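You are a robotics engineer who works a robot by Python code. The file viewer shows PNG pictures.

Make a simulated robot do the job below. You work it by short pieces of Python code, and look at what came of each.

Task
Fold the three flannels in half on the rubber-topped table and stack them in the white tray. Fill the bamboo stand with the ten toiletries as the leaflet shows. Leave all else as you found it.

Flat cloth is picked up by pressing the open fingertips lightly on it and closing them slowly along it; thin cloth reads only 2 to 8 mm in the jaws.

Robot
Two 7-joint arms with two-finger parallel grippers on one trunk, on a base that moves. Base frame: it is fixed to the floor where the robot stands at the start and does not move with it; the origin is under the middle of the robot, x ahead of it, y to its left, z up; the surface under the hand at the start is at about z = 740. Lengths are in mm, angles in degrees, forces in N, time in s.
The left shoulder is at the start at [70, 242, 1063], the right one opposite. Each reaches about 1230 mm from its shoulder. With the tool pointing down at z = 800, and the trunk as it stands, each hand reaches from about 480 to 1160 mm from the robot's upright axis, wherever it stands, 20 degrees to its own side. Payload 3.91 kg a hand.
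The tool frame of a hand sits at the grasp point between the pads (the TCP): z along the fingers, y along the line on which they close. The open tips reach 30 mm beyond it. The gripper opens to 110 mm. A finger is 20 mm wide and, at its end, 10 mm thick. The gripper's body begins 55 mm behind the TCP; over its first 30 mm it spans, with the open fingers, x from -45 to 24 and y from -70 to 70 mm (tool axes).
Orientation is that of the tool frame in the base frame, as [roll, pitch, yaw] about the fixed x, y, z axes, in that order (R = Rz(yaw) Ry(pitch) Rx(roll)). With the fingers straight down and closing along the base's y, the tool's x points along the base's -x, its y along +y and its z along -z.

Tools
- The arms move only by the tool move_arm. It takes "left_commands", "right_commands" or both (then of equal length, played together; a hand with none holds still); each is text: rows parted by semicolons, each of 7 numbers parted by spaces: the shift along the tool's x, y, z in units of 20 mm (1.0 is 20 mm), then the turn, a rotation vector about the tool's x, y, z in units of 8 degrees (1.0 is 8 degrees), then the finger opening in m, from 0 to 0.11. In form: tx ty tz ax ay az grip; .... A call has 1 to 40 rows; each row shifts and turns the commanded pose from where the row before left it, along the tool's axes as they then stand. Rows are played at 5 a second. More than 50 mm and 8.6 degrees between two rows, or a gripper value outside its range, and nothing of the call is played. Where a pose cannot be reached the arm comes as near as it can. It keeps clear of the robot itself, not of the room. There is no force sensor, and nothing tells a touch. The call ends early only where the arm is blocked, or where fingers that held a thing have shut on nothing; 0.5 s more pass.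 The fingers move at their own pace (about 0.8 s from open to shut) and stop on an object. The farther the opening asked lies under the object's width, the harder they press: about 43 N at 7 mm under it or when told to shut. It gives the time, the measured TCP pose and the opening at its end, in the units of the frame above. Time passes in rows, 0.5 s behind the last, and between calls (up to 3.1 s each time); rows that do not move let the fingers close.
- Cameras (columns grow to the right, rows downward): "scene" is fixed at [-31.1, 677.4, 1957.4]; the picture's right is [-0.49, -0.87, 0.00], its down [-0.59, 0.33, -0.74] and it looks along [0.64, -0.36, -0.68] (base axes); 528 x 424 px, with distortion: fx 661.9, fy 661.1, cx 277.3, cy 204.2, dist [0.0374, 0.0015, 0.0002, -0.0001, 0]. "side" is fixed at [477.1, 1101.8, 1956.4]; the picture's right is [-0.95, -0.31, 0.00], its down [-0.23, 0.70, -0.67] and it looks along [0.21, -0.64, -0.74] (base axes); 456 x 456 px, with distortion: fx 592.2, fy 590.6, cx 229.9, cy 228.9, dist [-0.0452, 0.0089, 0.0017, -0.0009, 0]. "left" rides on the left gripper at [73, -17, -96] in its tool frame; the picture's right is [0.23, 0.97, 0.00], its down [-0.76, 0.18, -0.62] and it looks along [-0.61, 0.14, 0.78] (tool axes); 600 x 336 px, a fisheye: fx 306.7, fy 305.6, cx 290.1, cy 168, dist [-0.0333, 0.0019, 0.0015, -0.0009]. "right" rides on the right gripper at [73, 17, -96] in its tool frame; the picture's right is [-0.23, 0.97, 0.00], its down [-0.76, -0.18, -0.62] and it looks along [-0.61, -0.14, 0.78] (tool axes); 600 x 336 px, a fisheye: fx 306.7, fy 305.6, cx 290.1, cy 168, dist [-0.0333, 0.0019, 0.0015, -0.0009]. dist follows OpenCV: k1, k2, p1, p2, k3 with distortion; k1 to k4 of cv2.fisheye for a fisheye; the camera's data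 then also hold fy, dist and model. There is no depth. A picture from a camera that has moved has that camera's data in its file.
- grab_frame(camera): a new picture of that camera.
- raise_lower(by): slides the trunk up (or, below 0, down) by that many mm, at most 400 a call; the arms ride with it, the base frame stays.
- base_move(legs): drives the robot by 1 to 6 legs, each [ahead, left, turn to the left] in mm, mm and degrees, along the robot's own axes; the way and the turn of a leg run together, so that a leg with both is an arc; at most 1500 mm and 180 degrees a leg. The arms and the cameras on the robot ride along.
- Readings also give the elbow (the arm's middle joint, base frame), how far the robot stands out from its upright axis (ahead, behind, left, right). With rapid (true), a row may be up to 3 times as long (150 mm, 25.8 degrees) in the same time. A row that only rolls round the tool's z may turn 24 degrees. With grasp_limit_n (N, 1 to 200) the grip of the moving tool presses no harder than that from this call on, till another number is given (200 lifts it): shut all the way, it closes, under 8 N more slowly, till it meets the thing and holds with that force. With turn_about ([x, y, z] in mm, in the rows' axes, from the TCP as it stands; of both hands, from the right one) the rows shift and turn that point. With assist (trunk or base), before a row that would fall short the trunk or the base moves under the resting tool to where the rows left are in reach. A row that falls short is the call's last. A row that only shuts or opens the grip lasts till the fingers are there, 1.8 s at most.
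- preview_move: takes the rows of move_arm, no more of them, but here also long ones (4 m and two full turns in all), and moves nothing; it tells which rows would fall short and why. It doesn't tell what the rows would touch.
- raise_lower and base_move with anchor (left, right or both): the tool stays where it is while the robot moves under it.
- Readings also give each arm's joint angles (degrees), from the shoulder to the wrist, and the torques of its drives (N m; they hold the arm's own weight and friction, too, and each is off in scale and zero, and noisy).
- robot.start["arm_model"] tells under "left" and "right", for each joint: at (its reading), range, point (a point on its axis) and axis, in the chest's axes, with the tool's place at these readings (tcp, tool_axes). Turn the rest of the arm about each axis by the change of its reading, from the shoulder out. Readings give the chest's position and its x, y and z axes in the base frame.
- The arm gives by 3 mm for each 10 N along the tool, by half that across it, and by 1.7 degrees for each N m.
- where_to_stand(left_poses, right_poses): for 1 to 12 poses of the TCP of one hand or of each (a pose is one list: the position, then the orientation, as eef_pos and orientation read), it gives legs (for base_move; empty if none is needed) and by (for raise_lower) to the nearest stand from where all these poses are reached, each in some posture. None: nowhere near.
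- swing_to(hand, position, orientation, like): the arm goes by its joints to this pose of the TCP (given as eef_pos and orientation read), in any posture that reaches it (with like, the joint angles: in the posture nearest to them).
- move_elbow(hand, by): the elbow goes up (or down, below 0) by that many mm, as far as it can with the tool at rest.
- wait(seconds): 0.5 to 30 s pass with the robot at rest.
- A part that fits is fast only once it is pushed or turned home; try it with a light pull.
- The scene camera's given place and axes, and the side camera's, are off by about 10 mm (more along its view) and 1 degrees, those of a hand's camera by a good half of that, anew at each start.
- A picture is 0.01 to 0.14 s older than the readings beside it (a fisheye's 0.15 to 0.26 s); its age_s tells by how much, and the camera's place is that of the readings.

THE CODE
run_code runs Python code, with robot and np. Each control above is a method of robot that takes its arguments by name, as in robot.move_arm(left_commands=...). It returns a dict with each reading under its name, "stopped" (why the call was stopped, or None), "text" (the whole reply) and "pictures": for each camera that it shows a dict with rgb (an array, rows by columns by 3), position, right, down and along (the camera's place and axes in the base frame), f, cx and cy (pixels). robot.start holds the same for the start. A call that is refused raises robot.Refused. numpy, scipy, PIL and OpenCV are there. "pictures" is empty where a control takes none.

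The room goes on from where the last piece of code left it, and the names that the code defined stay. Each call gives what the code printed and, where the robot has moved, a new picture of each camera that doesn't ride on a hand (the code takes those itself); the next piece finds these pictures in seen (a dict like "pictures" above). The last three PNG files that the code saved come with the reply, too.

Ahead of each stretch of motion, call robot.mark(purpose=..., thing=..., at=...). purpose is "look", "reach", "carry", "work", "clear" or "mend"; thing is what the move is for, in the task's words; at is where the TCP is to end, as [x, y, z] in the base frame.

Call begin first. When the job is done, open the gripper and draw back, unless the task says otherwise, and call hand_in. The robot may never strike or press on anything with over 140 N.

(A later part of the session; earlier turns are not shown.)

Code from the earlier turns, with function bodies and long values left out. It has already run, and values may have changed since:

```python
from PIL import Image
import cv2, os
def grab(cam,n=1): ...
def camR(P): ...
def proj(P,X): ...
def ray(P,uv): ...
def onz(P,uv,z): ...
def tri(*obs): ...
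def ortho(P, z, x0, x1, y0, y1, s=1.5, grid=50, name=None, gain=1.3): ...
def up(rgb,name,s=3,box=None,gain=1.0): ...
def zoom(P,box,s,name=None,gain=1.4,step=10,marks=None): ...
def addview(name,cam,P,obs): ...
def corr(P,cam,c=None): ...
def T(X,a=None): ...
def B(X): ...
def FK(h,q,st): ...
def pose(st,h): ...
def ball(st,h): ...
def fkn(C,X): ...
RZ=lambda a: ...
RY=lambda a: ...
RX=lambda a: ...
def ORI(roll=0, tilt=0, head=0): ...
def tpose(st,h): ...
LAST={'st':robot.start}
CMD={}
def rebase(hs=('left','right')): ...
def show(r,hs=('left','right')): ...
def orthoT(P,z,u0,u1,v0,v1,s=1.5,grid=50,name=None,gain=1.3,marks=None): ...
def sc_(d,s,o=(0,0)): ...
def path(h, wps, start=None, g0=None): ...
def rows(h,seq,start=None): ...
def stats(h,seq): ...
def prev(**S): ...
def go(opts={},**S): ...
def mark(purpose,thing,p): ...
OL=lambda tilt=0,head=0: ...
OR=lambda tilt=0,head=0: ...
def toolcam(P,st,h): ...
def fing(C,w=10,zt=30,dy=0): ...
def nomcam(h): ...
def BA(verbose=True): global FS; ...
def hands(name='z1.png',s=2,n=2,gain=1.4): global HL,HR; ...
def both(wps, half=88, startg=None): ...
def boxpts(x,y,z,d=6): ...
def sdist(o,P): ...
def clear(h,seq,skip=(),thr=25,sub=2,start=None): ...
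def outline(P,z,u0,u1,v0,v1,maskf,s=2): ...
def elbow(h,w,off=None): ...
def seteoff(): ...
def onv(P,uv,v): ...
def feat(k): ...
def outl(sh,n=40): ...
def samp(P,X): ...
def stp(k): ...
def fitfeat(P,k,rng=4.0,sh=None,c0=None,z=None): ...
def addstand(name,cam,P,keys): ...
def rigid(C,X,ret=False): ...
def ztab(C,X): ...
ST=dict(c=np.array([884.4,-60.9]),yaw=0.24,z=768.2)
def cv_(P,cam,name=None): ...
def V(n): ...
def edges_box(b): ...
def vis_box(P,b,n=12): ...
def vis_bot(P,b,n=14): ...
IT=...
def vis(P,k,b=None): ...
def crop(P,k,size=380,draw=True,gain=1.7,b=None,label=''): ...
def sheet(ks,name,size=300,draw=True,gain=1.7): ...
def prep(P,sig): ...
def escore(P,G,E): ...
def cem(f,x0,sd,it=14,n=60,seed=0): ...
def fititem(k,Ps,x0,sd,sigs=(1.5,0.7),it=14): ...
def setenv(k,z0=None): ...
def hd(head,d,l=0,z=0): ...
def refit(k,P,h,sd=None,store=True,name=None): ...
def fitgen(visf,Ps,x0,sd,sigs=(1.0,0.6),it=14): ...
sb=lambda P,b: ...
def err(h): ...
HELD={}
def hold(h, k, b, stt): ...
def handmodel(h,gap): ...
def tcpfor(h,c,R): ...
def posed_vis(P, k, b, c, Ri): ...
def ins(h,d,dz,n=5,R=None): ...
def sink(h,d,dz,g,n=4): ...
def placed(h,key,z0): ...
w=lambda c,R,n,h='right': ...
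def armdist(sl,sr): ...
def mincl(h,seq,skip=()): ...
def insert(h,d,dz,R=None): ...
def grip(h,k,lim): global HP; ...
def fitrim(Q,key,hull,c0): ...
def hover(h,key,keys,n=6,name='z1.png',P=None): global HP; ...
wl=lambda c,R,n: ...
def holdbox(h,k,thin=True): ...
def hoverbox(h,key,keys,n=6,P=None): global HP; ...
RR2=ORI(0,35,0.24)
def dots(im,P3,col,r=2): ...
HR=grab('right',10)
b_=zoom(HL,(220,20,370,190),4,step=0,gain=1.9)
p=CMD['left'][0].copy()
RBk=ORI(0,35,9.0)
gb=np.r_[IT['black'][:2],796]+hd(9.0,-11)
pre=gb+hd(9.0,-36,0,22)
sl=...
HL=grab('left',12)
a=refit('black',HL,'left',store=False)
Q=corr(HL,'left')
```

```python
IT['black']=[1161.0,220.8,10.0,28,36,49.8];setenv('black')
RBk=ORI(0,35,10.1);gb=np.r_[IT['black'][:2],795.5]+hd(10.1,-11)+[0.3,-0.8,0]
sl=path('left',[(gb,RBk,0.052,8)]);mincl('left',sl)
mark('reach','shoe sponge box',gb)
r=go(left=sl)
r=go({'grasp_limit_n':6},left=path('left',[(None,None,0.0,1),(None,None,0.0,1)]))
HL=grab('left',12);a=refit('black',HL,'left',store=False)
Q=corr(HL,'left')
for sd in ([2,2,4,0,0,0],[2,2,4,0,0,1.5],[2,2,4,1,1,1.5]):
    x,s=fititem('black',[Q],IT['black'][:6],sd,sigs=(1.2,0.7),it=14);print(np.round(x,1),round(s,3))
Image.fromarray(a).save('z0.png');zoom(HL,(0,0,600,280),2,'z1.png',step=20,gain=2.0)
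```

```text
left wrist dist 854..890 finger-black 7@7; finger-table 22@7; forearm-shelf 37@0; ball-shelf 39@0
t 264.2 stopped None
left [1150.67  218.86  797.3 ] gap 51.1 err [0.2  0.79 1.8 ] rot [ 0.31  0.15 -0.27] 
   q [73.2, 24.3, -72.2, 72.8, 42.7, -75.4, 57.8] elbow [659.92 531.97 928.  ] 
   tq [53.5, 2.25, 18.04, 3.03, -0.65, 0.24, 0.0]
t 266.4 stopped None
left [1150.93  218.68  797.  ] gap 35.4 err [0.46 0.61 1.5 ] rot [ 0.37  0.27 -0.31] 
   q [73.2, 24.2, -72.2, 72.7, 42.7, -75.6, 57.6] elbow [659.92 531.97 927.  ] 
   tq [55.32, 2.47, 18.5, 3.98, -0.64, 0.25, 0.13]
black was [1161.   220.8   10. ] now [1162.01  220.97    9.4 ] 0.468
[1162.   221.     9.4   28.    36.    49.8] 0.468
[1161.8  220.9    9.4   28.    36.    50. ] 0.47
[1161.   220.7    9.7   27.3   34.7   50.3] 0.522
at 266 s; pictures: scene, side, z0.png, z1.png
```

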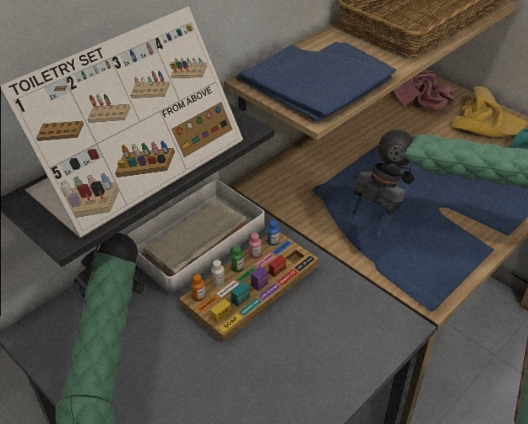

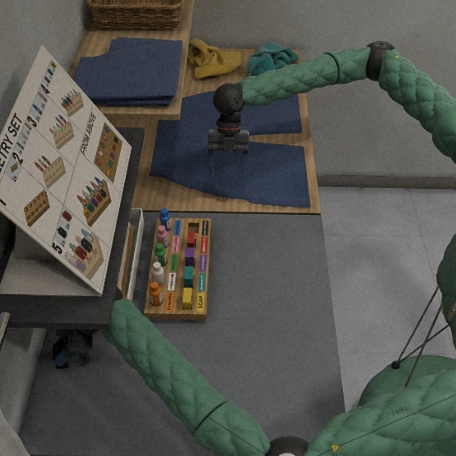

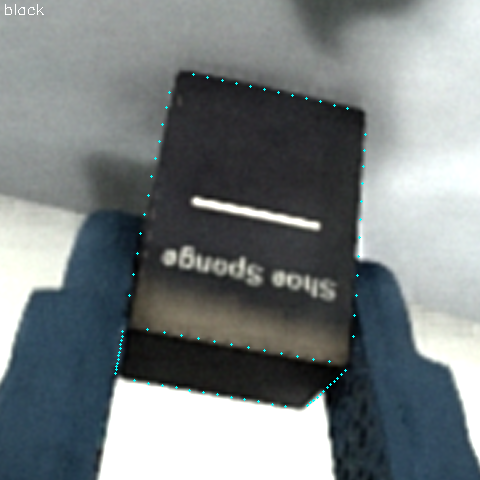

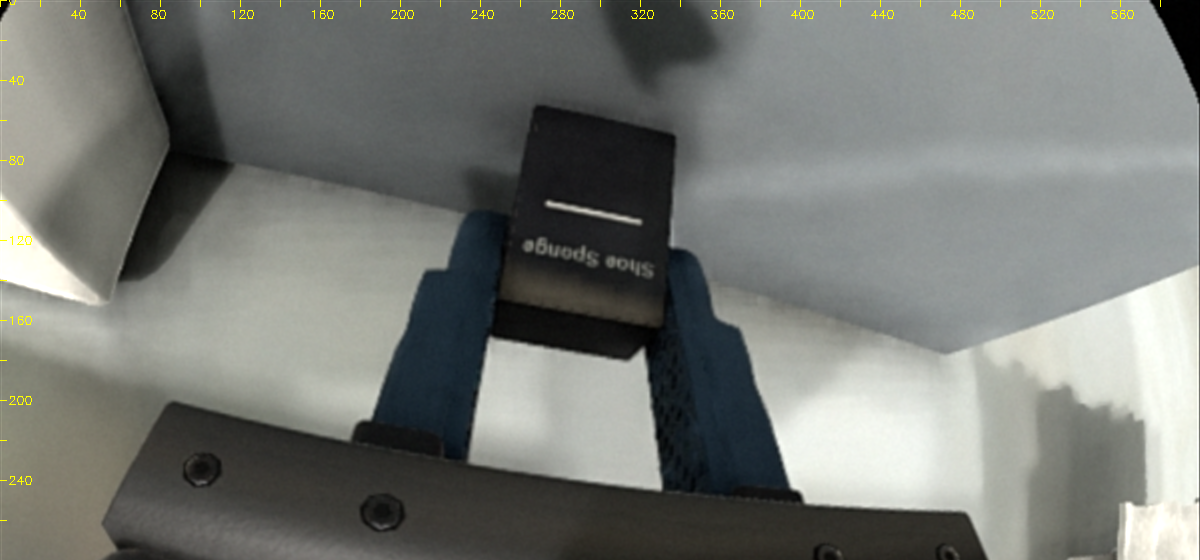

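```python
IT['black']=[1162.0,220.9,9.8,28,36,49.9];holdbox('left','black',thin=False)
t=stp('P5')+[0.7,-1.1];c0=CMD['left'][0]+CMD['left'][1]@HELD['left']['c']
sl=path('left',[wl(c0+[-3,0,15],RBk,2),wl((980,205,776),ORI(0,35,7),6),wl((840,122,799),ORI(0,35,3),5),wl((824,-70,802),RR2,6),wl((846,-181,797),RR2,4),wl(np.r_[t+[-3,0],784],RR2,3),wl(np.r_[t,772.5],RR2,3)])
mincl('left',sl);armdist(sl,[(CMD['right'][0],CMD['right'][1],0.08)]*len(sl));r=prev(left=sl)
```

```text
black lateral seen 0.31 yaw 9.8
left holds black offset [ 11.12   1.92 -55.  ]
left wrist dist 594..889 item-table 2@0; item-stand 4@28; finger-red 12@28; item-red 22@23; item-yellow 23@13; finger-table 26@0; finger-stand 29@28; item-teal 30@15; item-purple 33@17; ball-shelf 35@4; forearm-shelf 36@3
arm gap min 77 @25
left: 29 rows, max 38.5 mm 0.8 deg
every row is in reach
at 266 s; pictures: scene, side
```

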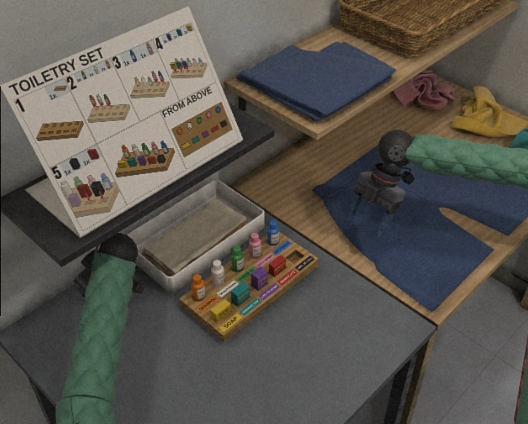

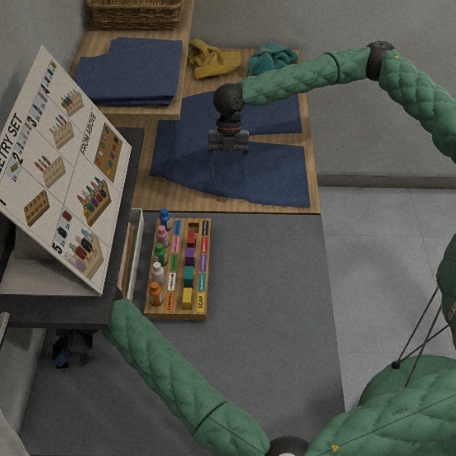

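```python
HR0=grab('right',24)
mark('carry','shoe sponge box',sl[-1][0])
r=go(left=sl)
d,c,Ri=hoverbox('left','P5','',n=10)
HR=grab('right',24);Q=corr(HR,'right')
x0,y0,x1,y1=195,150,265,215;s=15
im=zoom(HR,(x0,y0,x1,y1),s,step=0,gain=2.2).copy()
O,_=outl(feat('P5')[1],14);dots(im,np.c_[O+stp('P5'),np.full(len(O),ST['z'])],(0,255,255))
H=HELD['left'];p,R=tpose(LAST['st'],'left');c0=p+R@H['c'];R0=R@H['R'];print(c0)
for e in posed_vis(Q,'black',H['b'],c0,R0): dots(im,e,(255,255,0))
Image.fromarray(im).save('z2.png')
```

```text
t 272.5 stopped None
left [ 872.62 -184.49  826.5 ] gap 35.5 err [-1.52  1.16 -0.96] rot [ 0.57 -0.   -0.14] 
   q [73.1, 0.4, -79.1, 90.0, 37.1, -96.6, 81.2] elbow [689.7  308.84 912.  ] 
   tq [48.94, -5.36, 19.58, 3.7, -0.67, 0.04, 0.09]
item base [ 882.89 -184.59  771.54] fit change [-1.22 -0.28  0.55] lean [ 0.35 -0.16] yaw 0.11

 by neighbours [ 2.03 -0.31] by own rim (51% seen) [-0.27  0.29] by kinematics [ 0.82 -0.59]
[ 884.1  -184.31  771.54]
at 273 s; pictures: scene, side, z1.png, z0.png, z2.png
```

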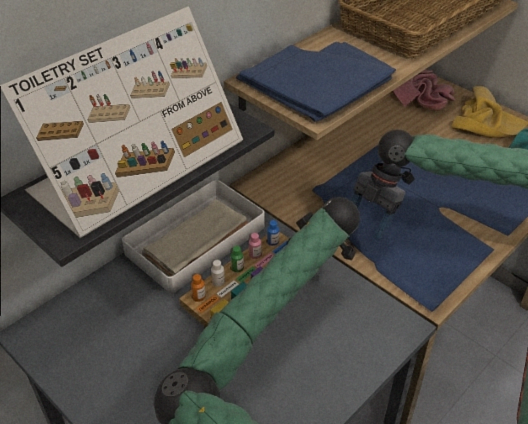

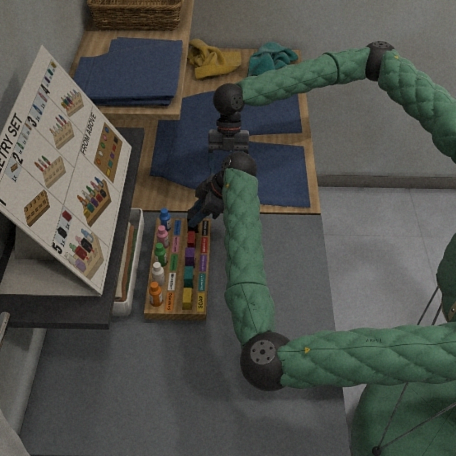

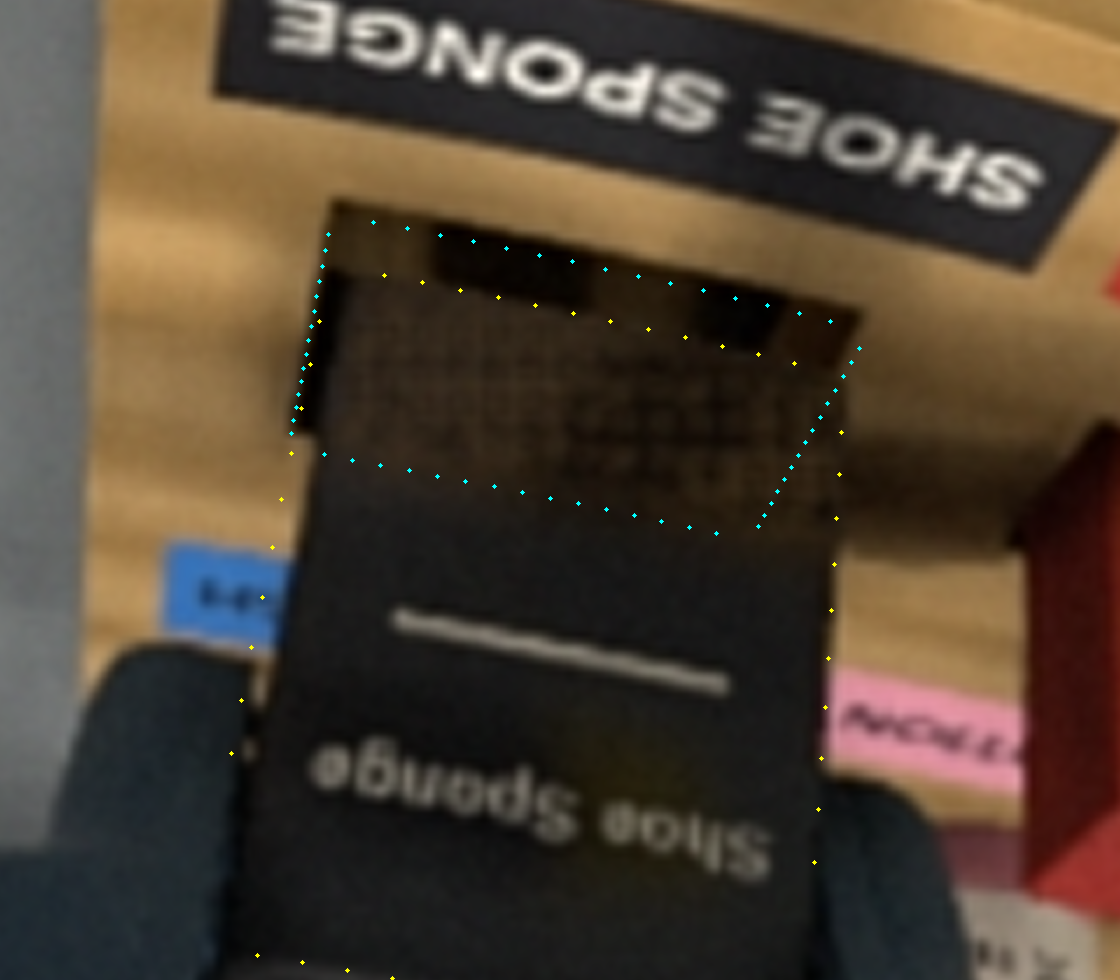

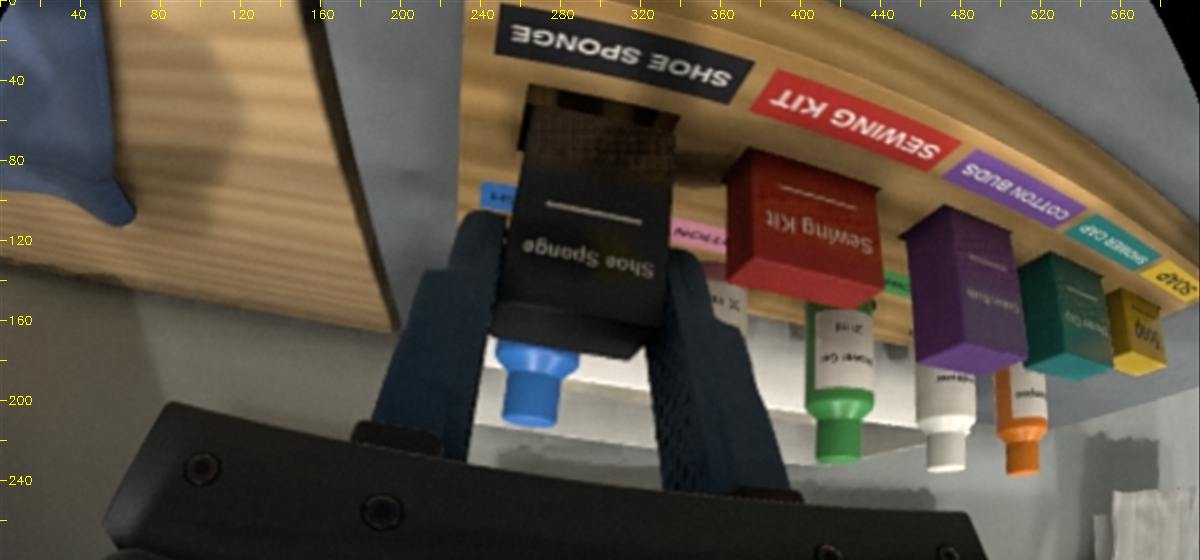

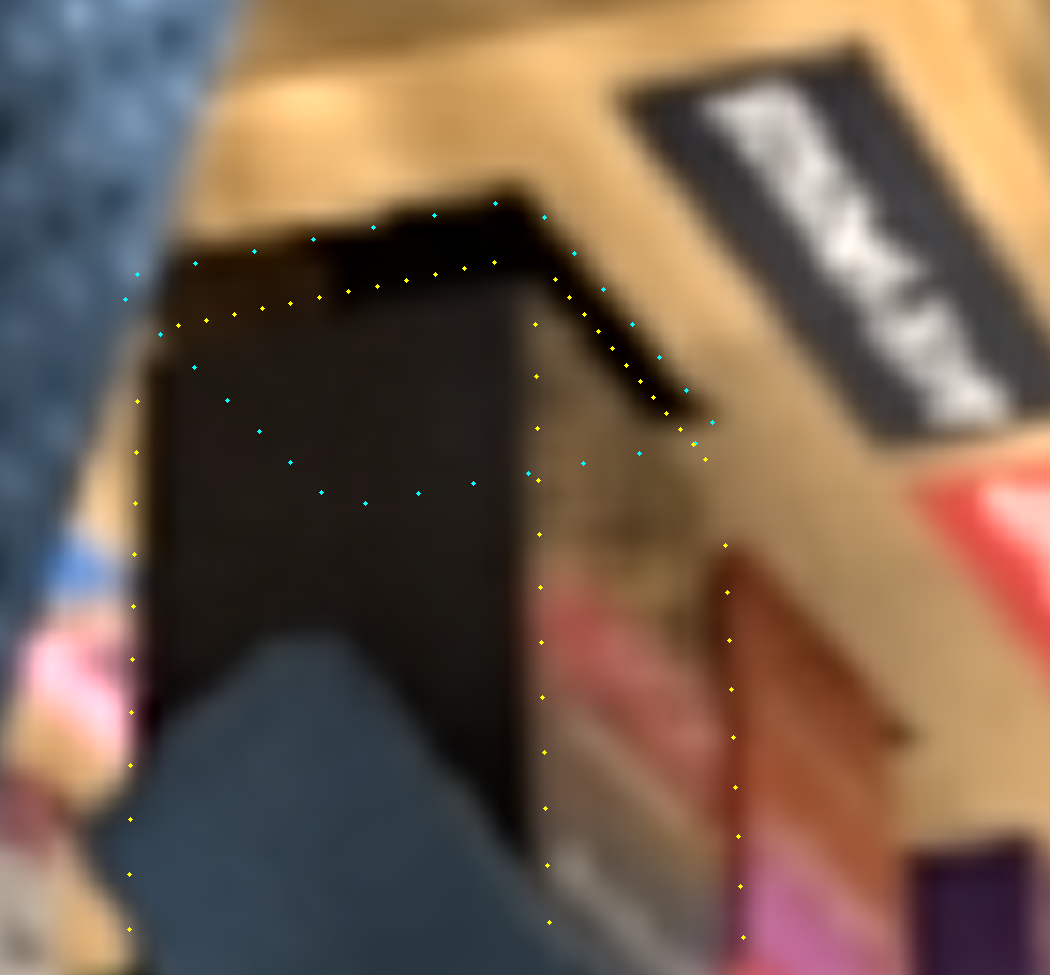

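```python
HL=grab('left',30);HR=grab('right',40)
def gz(P,box,s,gam=0.55):
    x0,y0,x1,y1=box;a=np.asarray(P['rgb'],float)[y0:y1,x0:x1];a=cv2.resize(a,None,fx=s,fy=s,interpolation=cv2.INTER_CUBIC)
    return (255*np.clip(a/160,0,1)**gam).astype(np.uint8)
Image.fromarray(gz(HL,(250,35,350,105),12)).save('z0.png');Image.fromarray(gz(HR,(195,150,265,215),15)).save('z1.png')
```

```text
at 273 s; pictures: z0.png, z1.png
```

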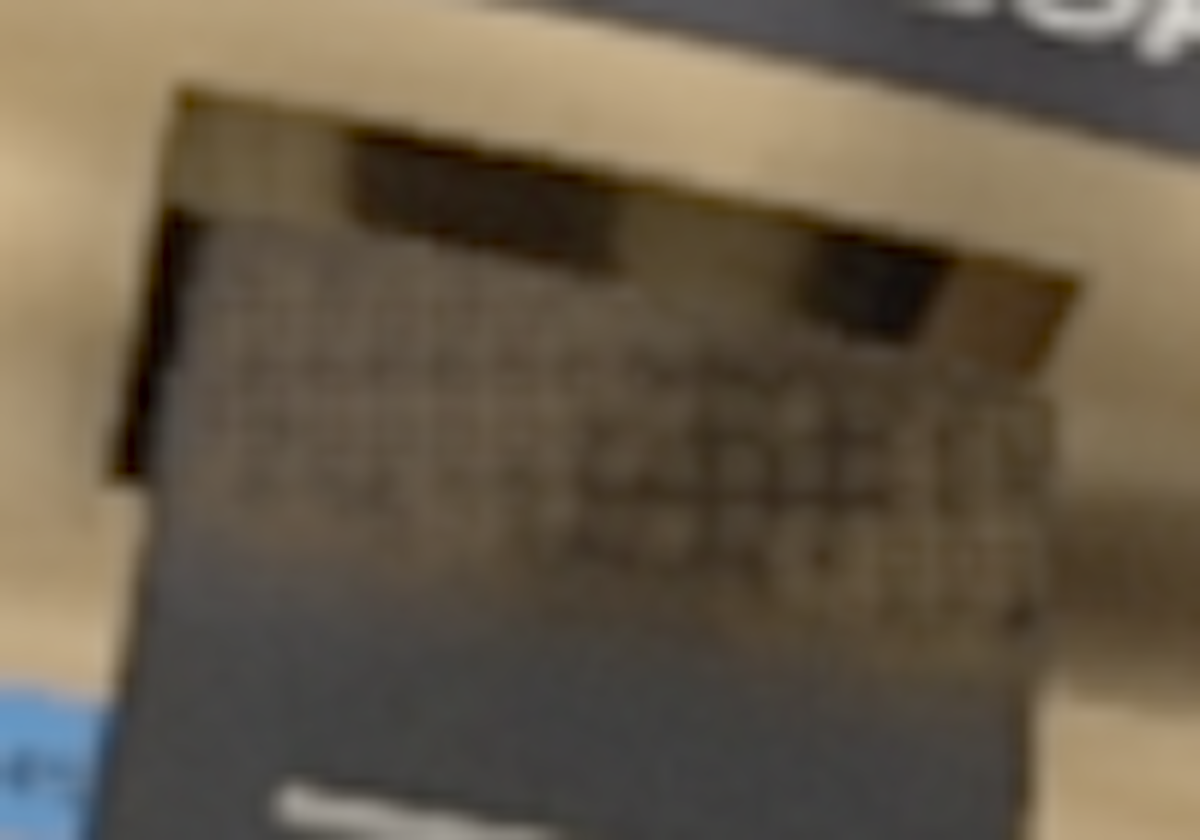

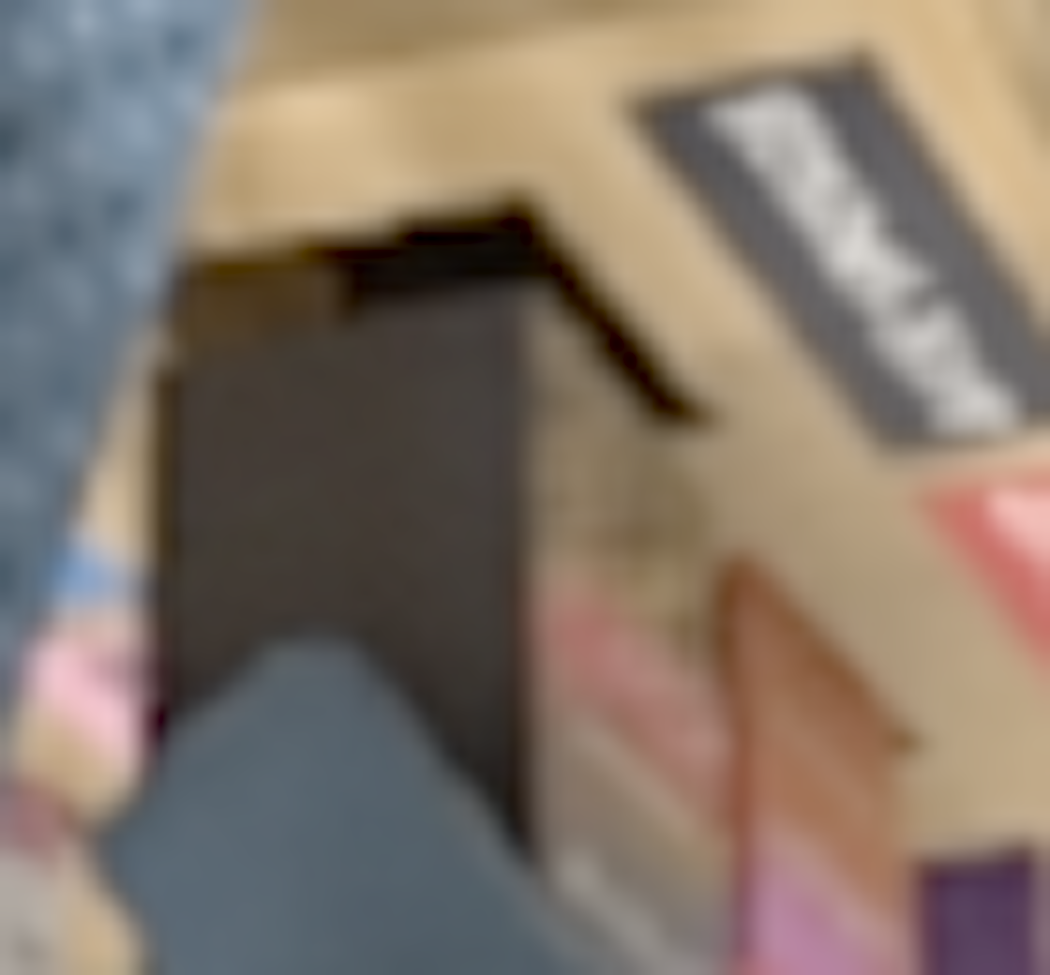

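```python
from scipy.optimize import least_squares
QL=corr(HL,'left');QR=corr(HR,'right');t=stp('P5');Rz=RZ(ST['yaw'])
fl=lambda x,y:np.array([250+(x+.5)/12-.5,35+(y+.5)/12-.5]);fr=lambda x,y:np.array([195+(x+.5)/15-.5,150+(y+.5)/15-.5])
rim=lambda a,b_:np.r_[t,ST['z']]+Rz@np.array([15*a,19*b_,0])
pj=lambda Q,P:proj(Q,B(np.atleast_2d(P)))[0]
oL=[fl(174,82)-pj(QL,rim(-1,-1)),fl(1090,272)-pj(QL,rim(-1,1)),fl(108,482)-pj(QL,rim(1,-1))];oR=[fr(525,192)-pj(QR,rim(-1,-1)),fr(712,420)-pj(QR,rim(-1,1))]
print(np.round(oL,2),np.round(oR,2));mL=np.mean(oL[:2],0);mR=np.mean(oR,0)
def res(x):
    bx=lambda a,b_:np.r_[t,ST['z']]+x+Rz@np.array([14*a,18*b_,0])
    return np.r_[fl(198,205)-mL-pj(QL,bx(-1,-1)),fl(1058,385)-mL-pj(QL,bx(-1,1)),fr(530,277)-mR-pj(QR,bx(-1,-1)),fr(148,352)-mR-pj(QR,bx(1,-1))]
o=least_squares(res,[0,0,4.]);print(o.x,np.round(o.fun,2))
```

```text
[[ 1.81 -5.22]
 [ 2.22 -5.37]
 [ 1.95 -4.6 ]] [[-0.08 -0.26]
 [-0.89 -1.13]]
[-1.08  0.47  6.09] [ 0.82  0.39 -1.08  0.07  0.05 -0.22  1.   -0.34]
at 273 s; pictures: none, as the robot has not moved
```

```python
p,R=tpose(LAST['st'],'left');print(p,LAST['st']['left_finger_gap'])
for pp,g,obs in(((872.97,-121.4,826.4),41.2,(238.3,210.3)),(p,35.5,(215.7,192.3))):
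    print([np.round(pj(QR,np.array(pp)+R@np.array([10,-(g/2+dy),30]))-obs,1) for dy in(0,10)])
print(T(HL['position']),T(QL['position']),p+R@np.array([73,-17,-96]))
im=zoom(HL,(220,0,600,200),3,step=0,gain=1.7).copy()
for k in('P5','P4','P3','P2'):
    O,_=outl(feat(k)[1],20)
    for q in proj(QL,B(np.c_[O+stp(k),np.full(len(O),ST['z'])])): cv2.circle(im,tuple(np.round((q-[220,0]+0.5)*3).astype(int).tolist()),1,(0,255,255),-1)
Image.fromarray(im).save('z1.png');print(feat('P5'),feat('P4'))
```

```text
[ 872.62 -184.49  826.5 ] 35.5
[array([2.5, 1.8]), array([-0.7, -1.1])]
[array([ 3.5, -0.1]), array([-0.9, -4.2])]
[ 757.95 -201.37  862.2 ] [ 753.81 -201.24  863.79] [ 757.79 -202.06  863.09]
(array([   0., -124.]), ('r', (30, 38))) (array([  0., -62.]), ('r', (20, 44)))
at 273 s; pictures: z1.png
```

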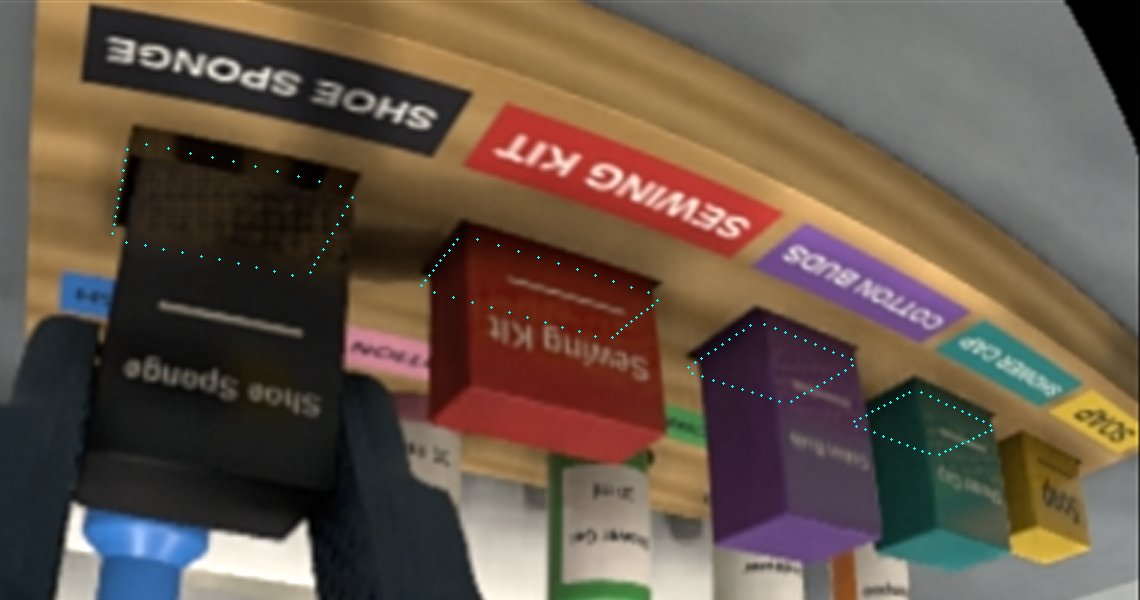

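```python
p=CMD['left'][0].copy()
r=go(left=path('left',[(p+[1.0,-0.45,-3.8],None,None,4)]))
HL=grab('left',30);HR=grab('right',40)
Image.fromarray(gz(HL,(250,35,350,105),12)).save('z0.png');Image.fromarray(gz(HR,(195,150,265,215),15)).save('z1.png')
```

```text
t 273.6 stopped None
left [ 873.55 -184.87  822.4 ] gap 35.5 err [-1.59  1.23 -1.26] rot [ 0.57 -0.   -0.14] 
   q [72.9, 0.4, -79.3, 89.7, 36.9, -96.4, 81.1] elbow [688.74 309.13 910.  ] 
   tq [48.34, -5.86, 19.27, 3.88, -0.75, 0.14, 0.04]
at 274 s; pictures: scene, side, z0.png, z1.png
```

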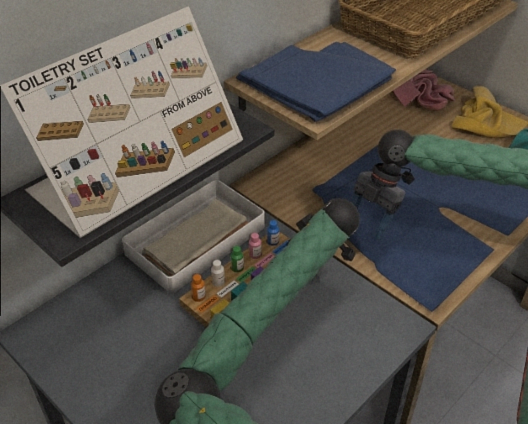

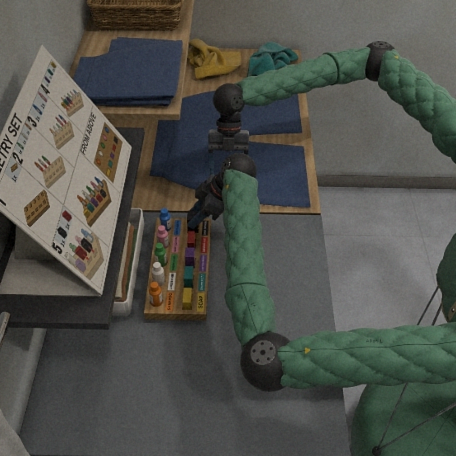

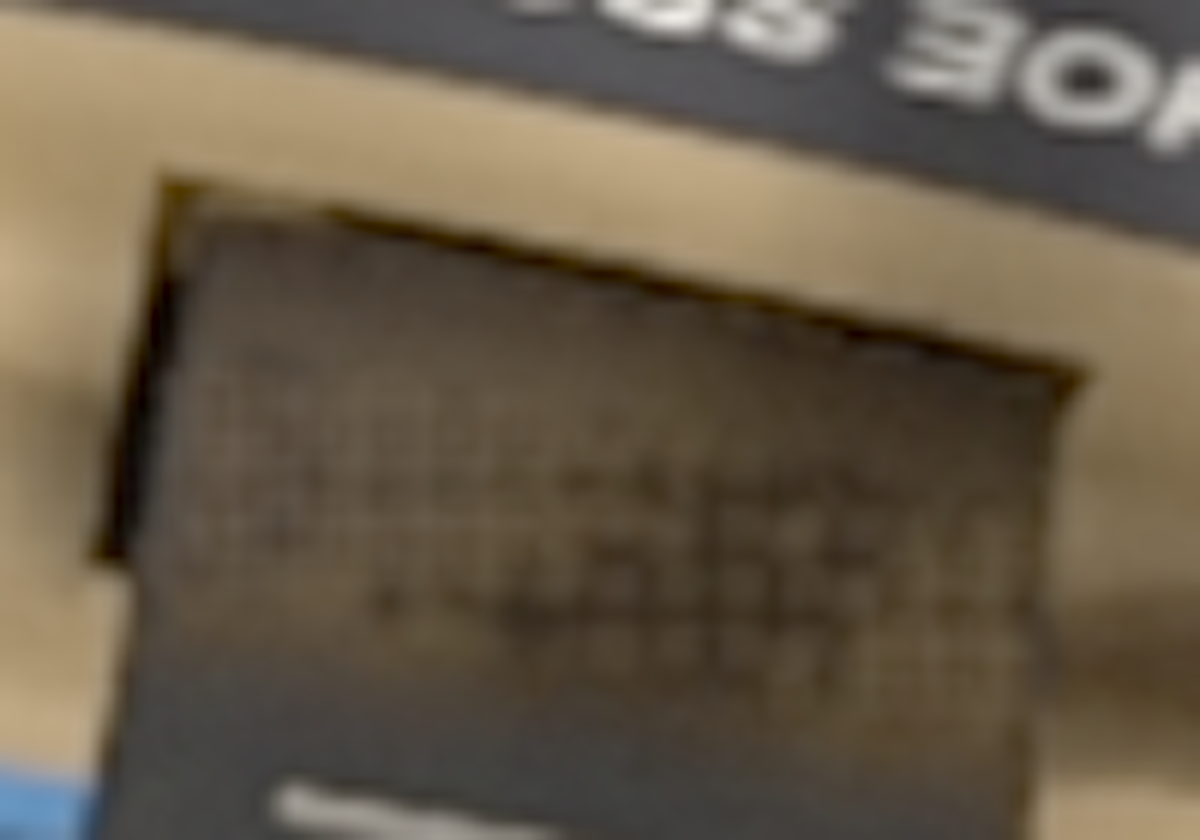

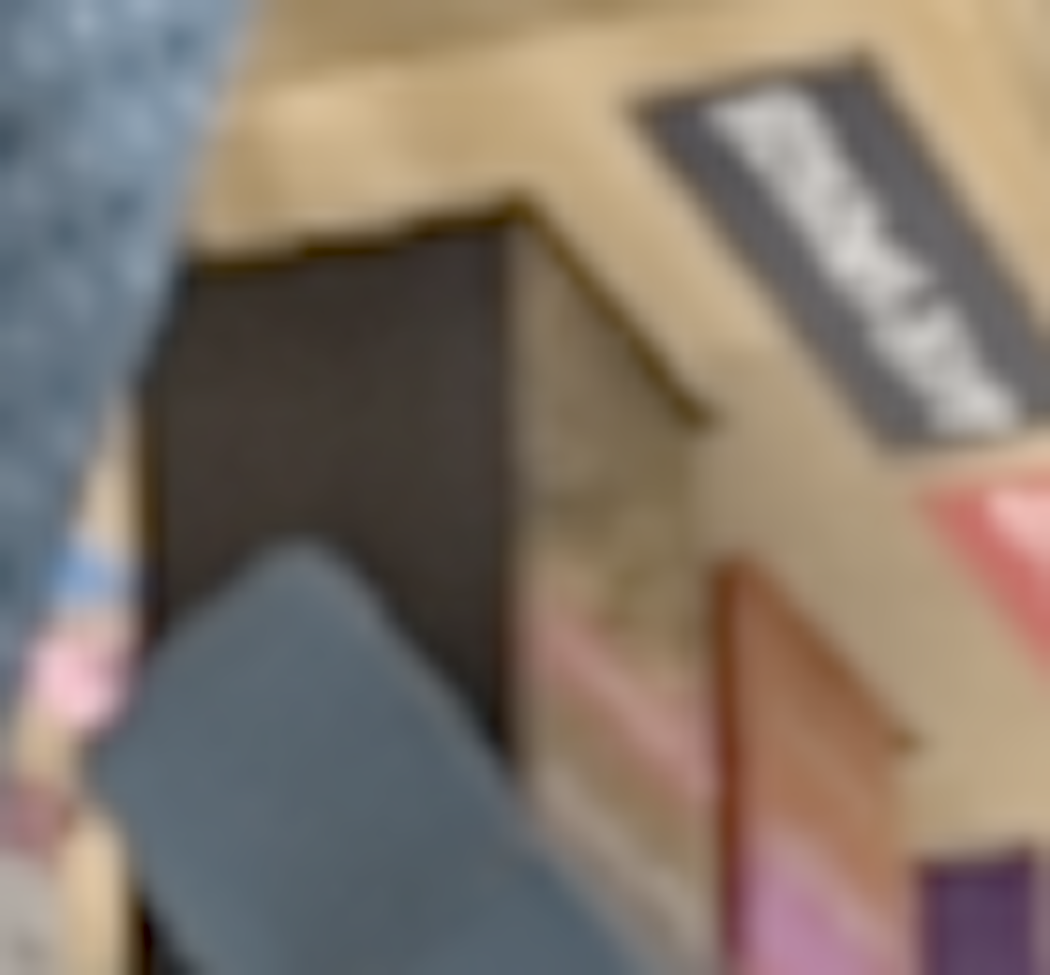

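```python
p=CMD['left'][0].copy()
r=go(left=path('left',[(p+[0,0,-4],None,None,3),(p+[0,0,-15.2],None,None,5)]))
HL=grab('left',10);HR=grab('right',10)
Image.fromarray(np.hstack([gz(HL,(225,20,375,195),5,0.8),gz(HR,(195,150,275,237),10,0.8)[:870][np.r_[0:870,869,869,869,869,869]]])).save('z1.png')
```

```text
t 275.7 stopped None
left [ 873.92 -184.67  807.4 ] gap 35.5 err [-1.21  1.43 -1.06] rot [ 0.57 -0.   -0.14] 
   q [72.0, 0.4, -79.8, 89.4, 36.0, -95.6, 81.2] elbow [686.83 309.7  902.  ] 
   tq [47.39, -5.8, 19.03, 3.7, -0.64, 0.11, 0.0]
at 276 s; pictures: scene, side, z1.png
```

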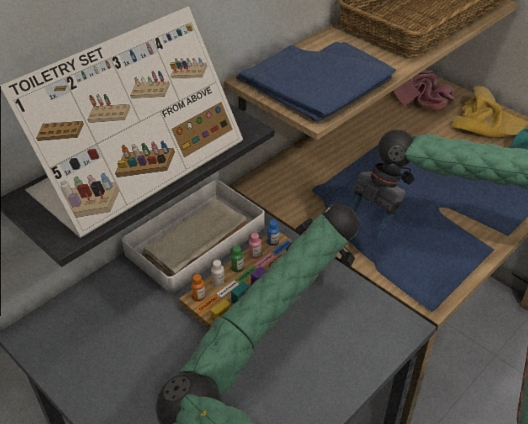

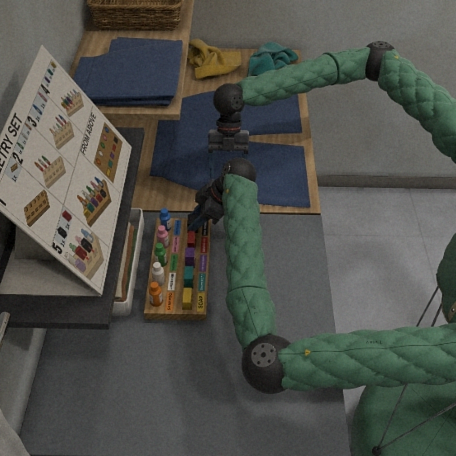

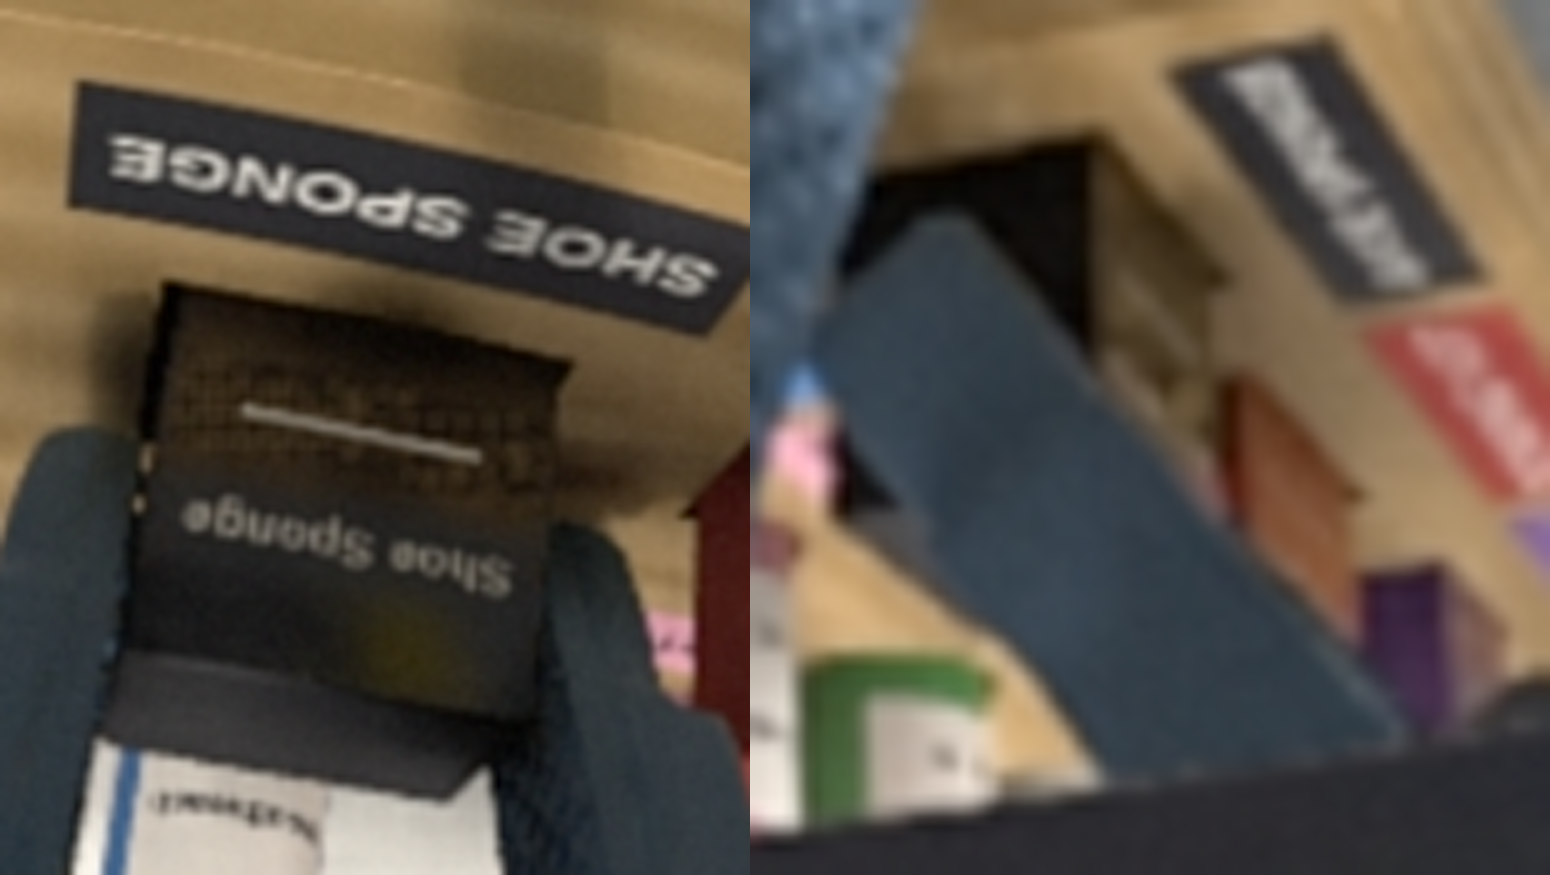

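```python
placed('left','P5',752)
p=CMD['left'][0].copy()
sl=path('left',[(None,None,0.046,1),(None,None,0.046,1),(p+[-10,0,15],None,0.046,2),(p+[-40,0,42],None,0.046,2),((725,-50,905),None,0.08,8)])
mincl('left',sl[2:]);armdist(sl,[(CMD['right'][0],CMD['right'][1],0.08)]*len(sl));print(stats('left',sl))
mark('clear','shoe sponge box',sl[-1][0])
r=go(left=sl)
HL=grab('left',16);HR=grab('right',8)
im=zoom(HL,(100,20,500,240),3,step=0,gain=1.7)[::-1,::-1];Image.fromarray(np.ascontiguousarray(im)).save('z1.png')
S1=grab('scene',16);S2=grab('side',16)
zoom(S1,(110,165,340,350),5,'z0.png',step=0,gain=1.7)
```

```text
left wrist dist 590..798 finger-black 4@0; finger-red 5@0; finger-stand 12@0; finger-table 38@0
arm gap min 77 @4
left: 14 rows, max 32.1 mm 0.0 deg
t 279.2 stopped None
left [723.52 -47.97 905.3 ] gap 80.5 err [-1.48  2.03  0.3 ] rot [ 0.41 -0.1  -0.45] 
   q [86.1, 14.9, -86.0, 120.3, 53.2, -102.6, 99.7] elbow [ 701.63  445.21 1028.  ] 
   tq [43.51, -0.66, 19.03, -1.23, -0.6, -0.15, 0.0]
at 279 s; pictures: scene, side, z1.png, z0.png
```

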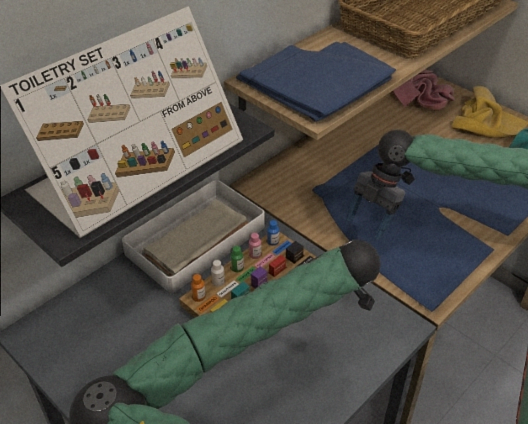

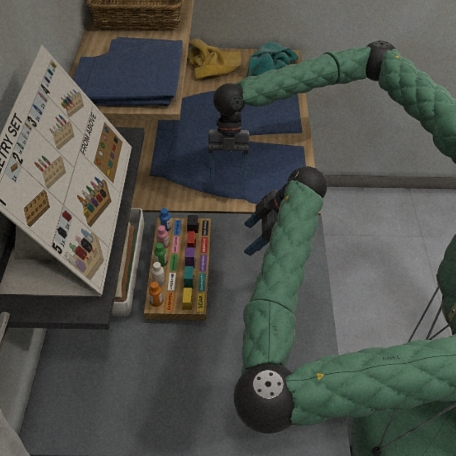

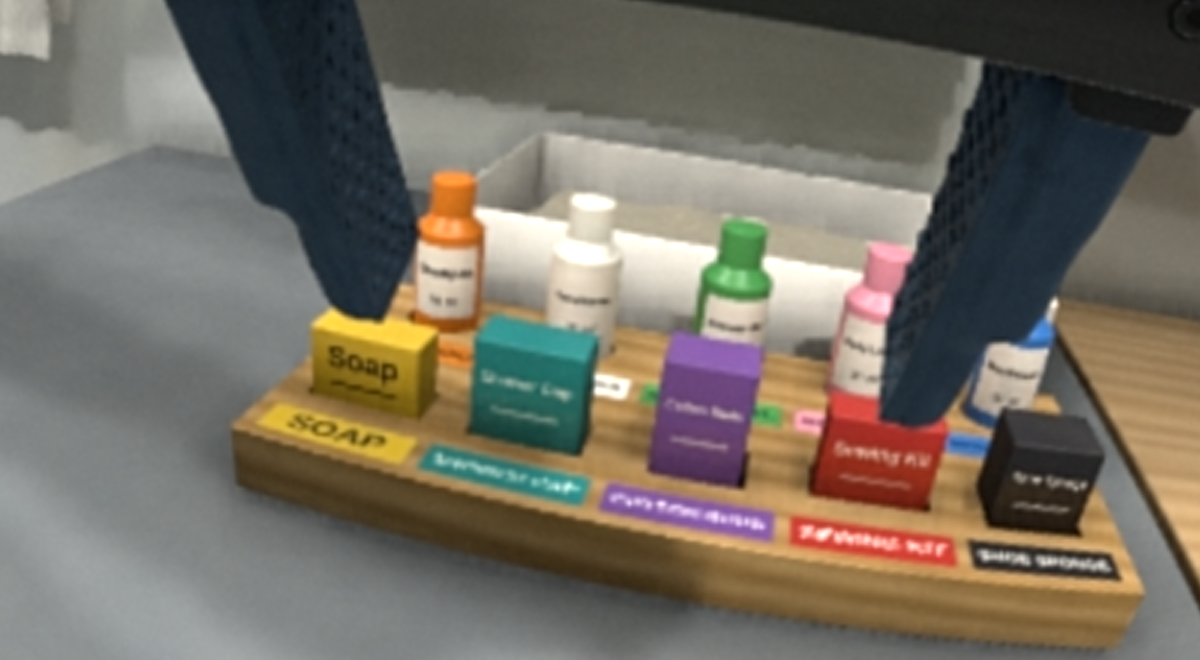

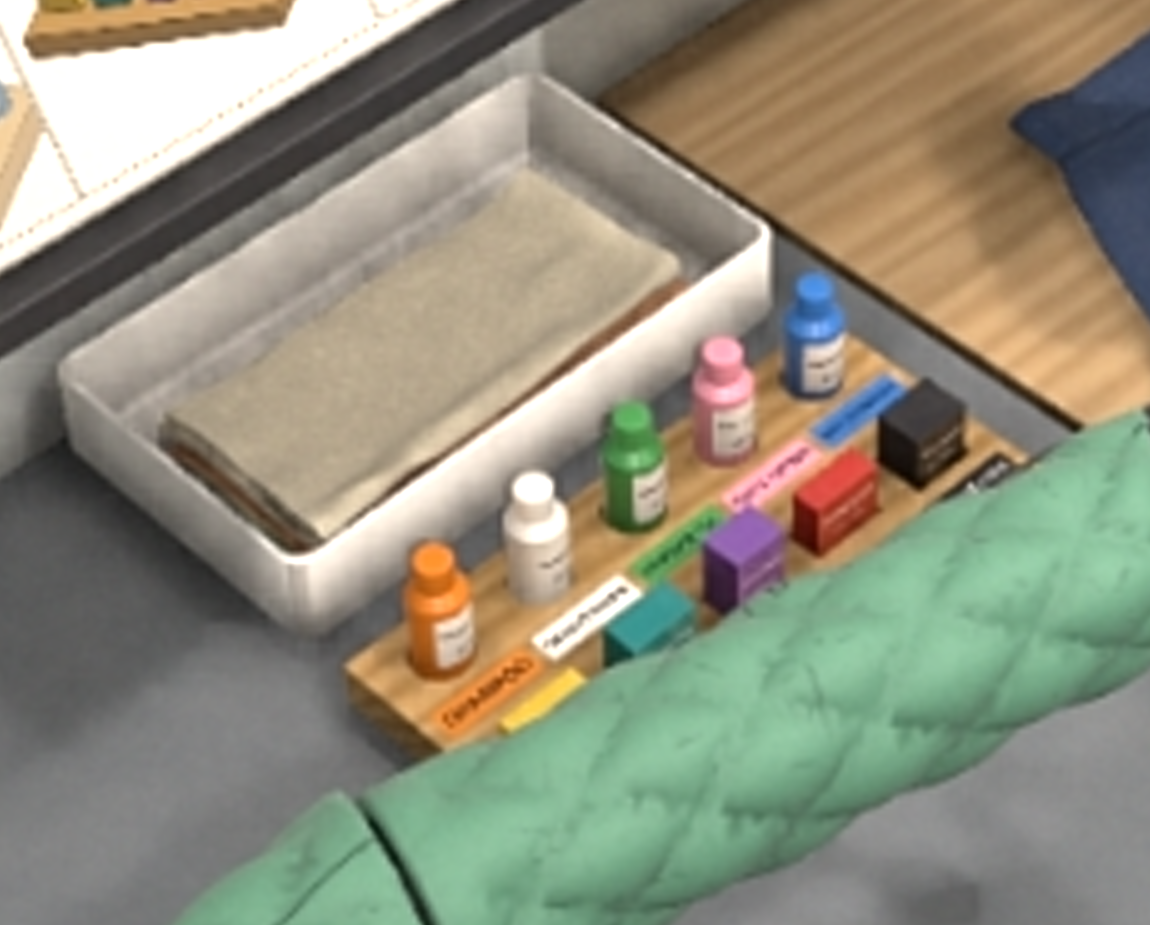

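```python
zoom(S1,(0,0,245,240),5,'z0.png',step=0,gain=1.15)
A=robot.start['pictures']
def u8(x): return np.clip(np.asarray(x,float)*1.4,0,255).astype(np.uint8)
top=np.hstack([u8(A['scene']['rgb']),u8(S1['rgb'])]);bot=np.hstack([u8(A['side']['rgb']),np.zeros((456,72,3),np.uint8),u8(S2['rgb']),np.zeros((456,72,3),np.uint8)])
Image.fromarray(np.vstack([top,bot])).resize((1400,1167)).save('z1.png')
zoom(S2,(105,195,225,335),7,'z2.png',step=0,gain=1.7)
```

```text
at 279 s; pictures: z0.png, z1.png, z2.png
```

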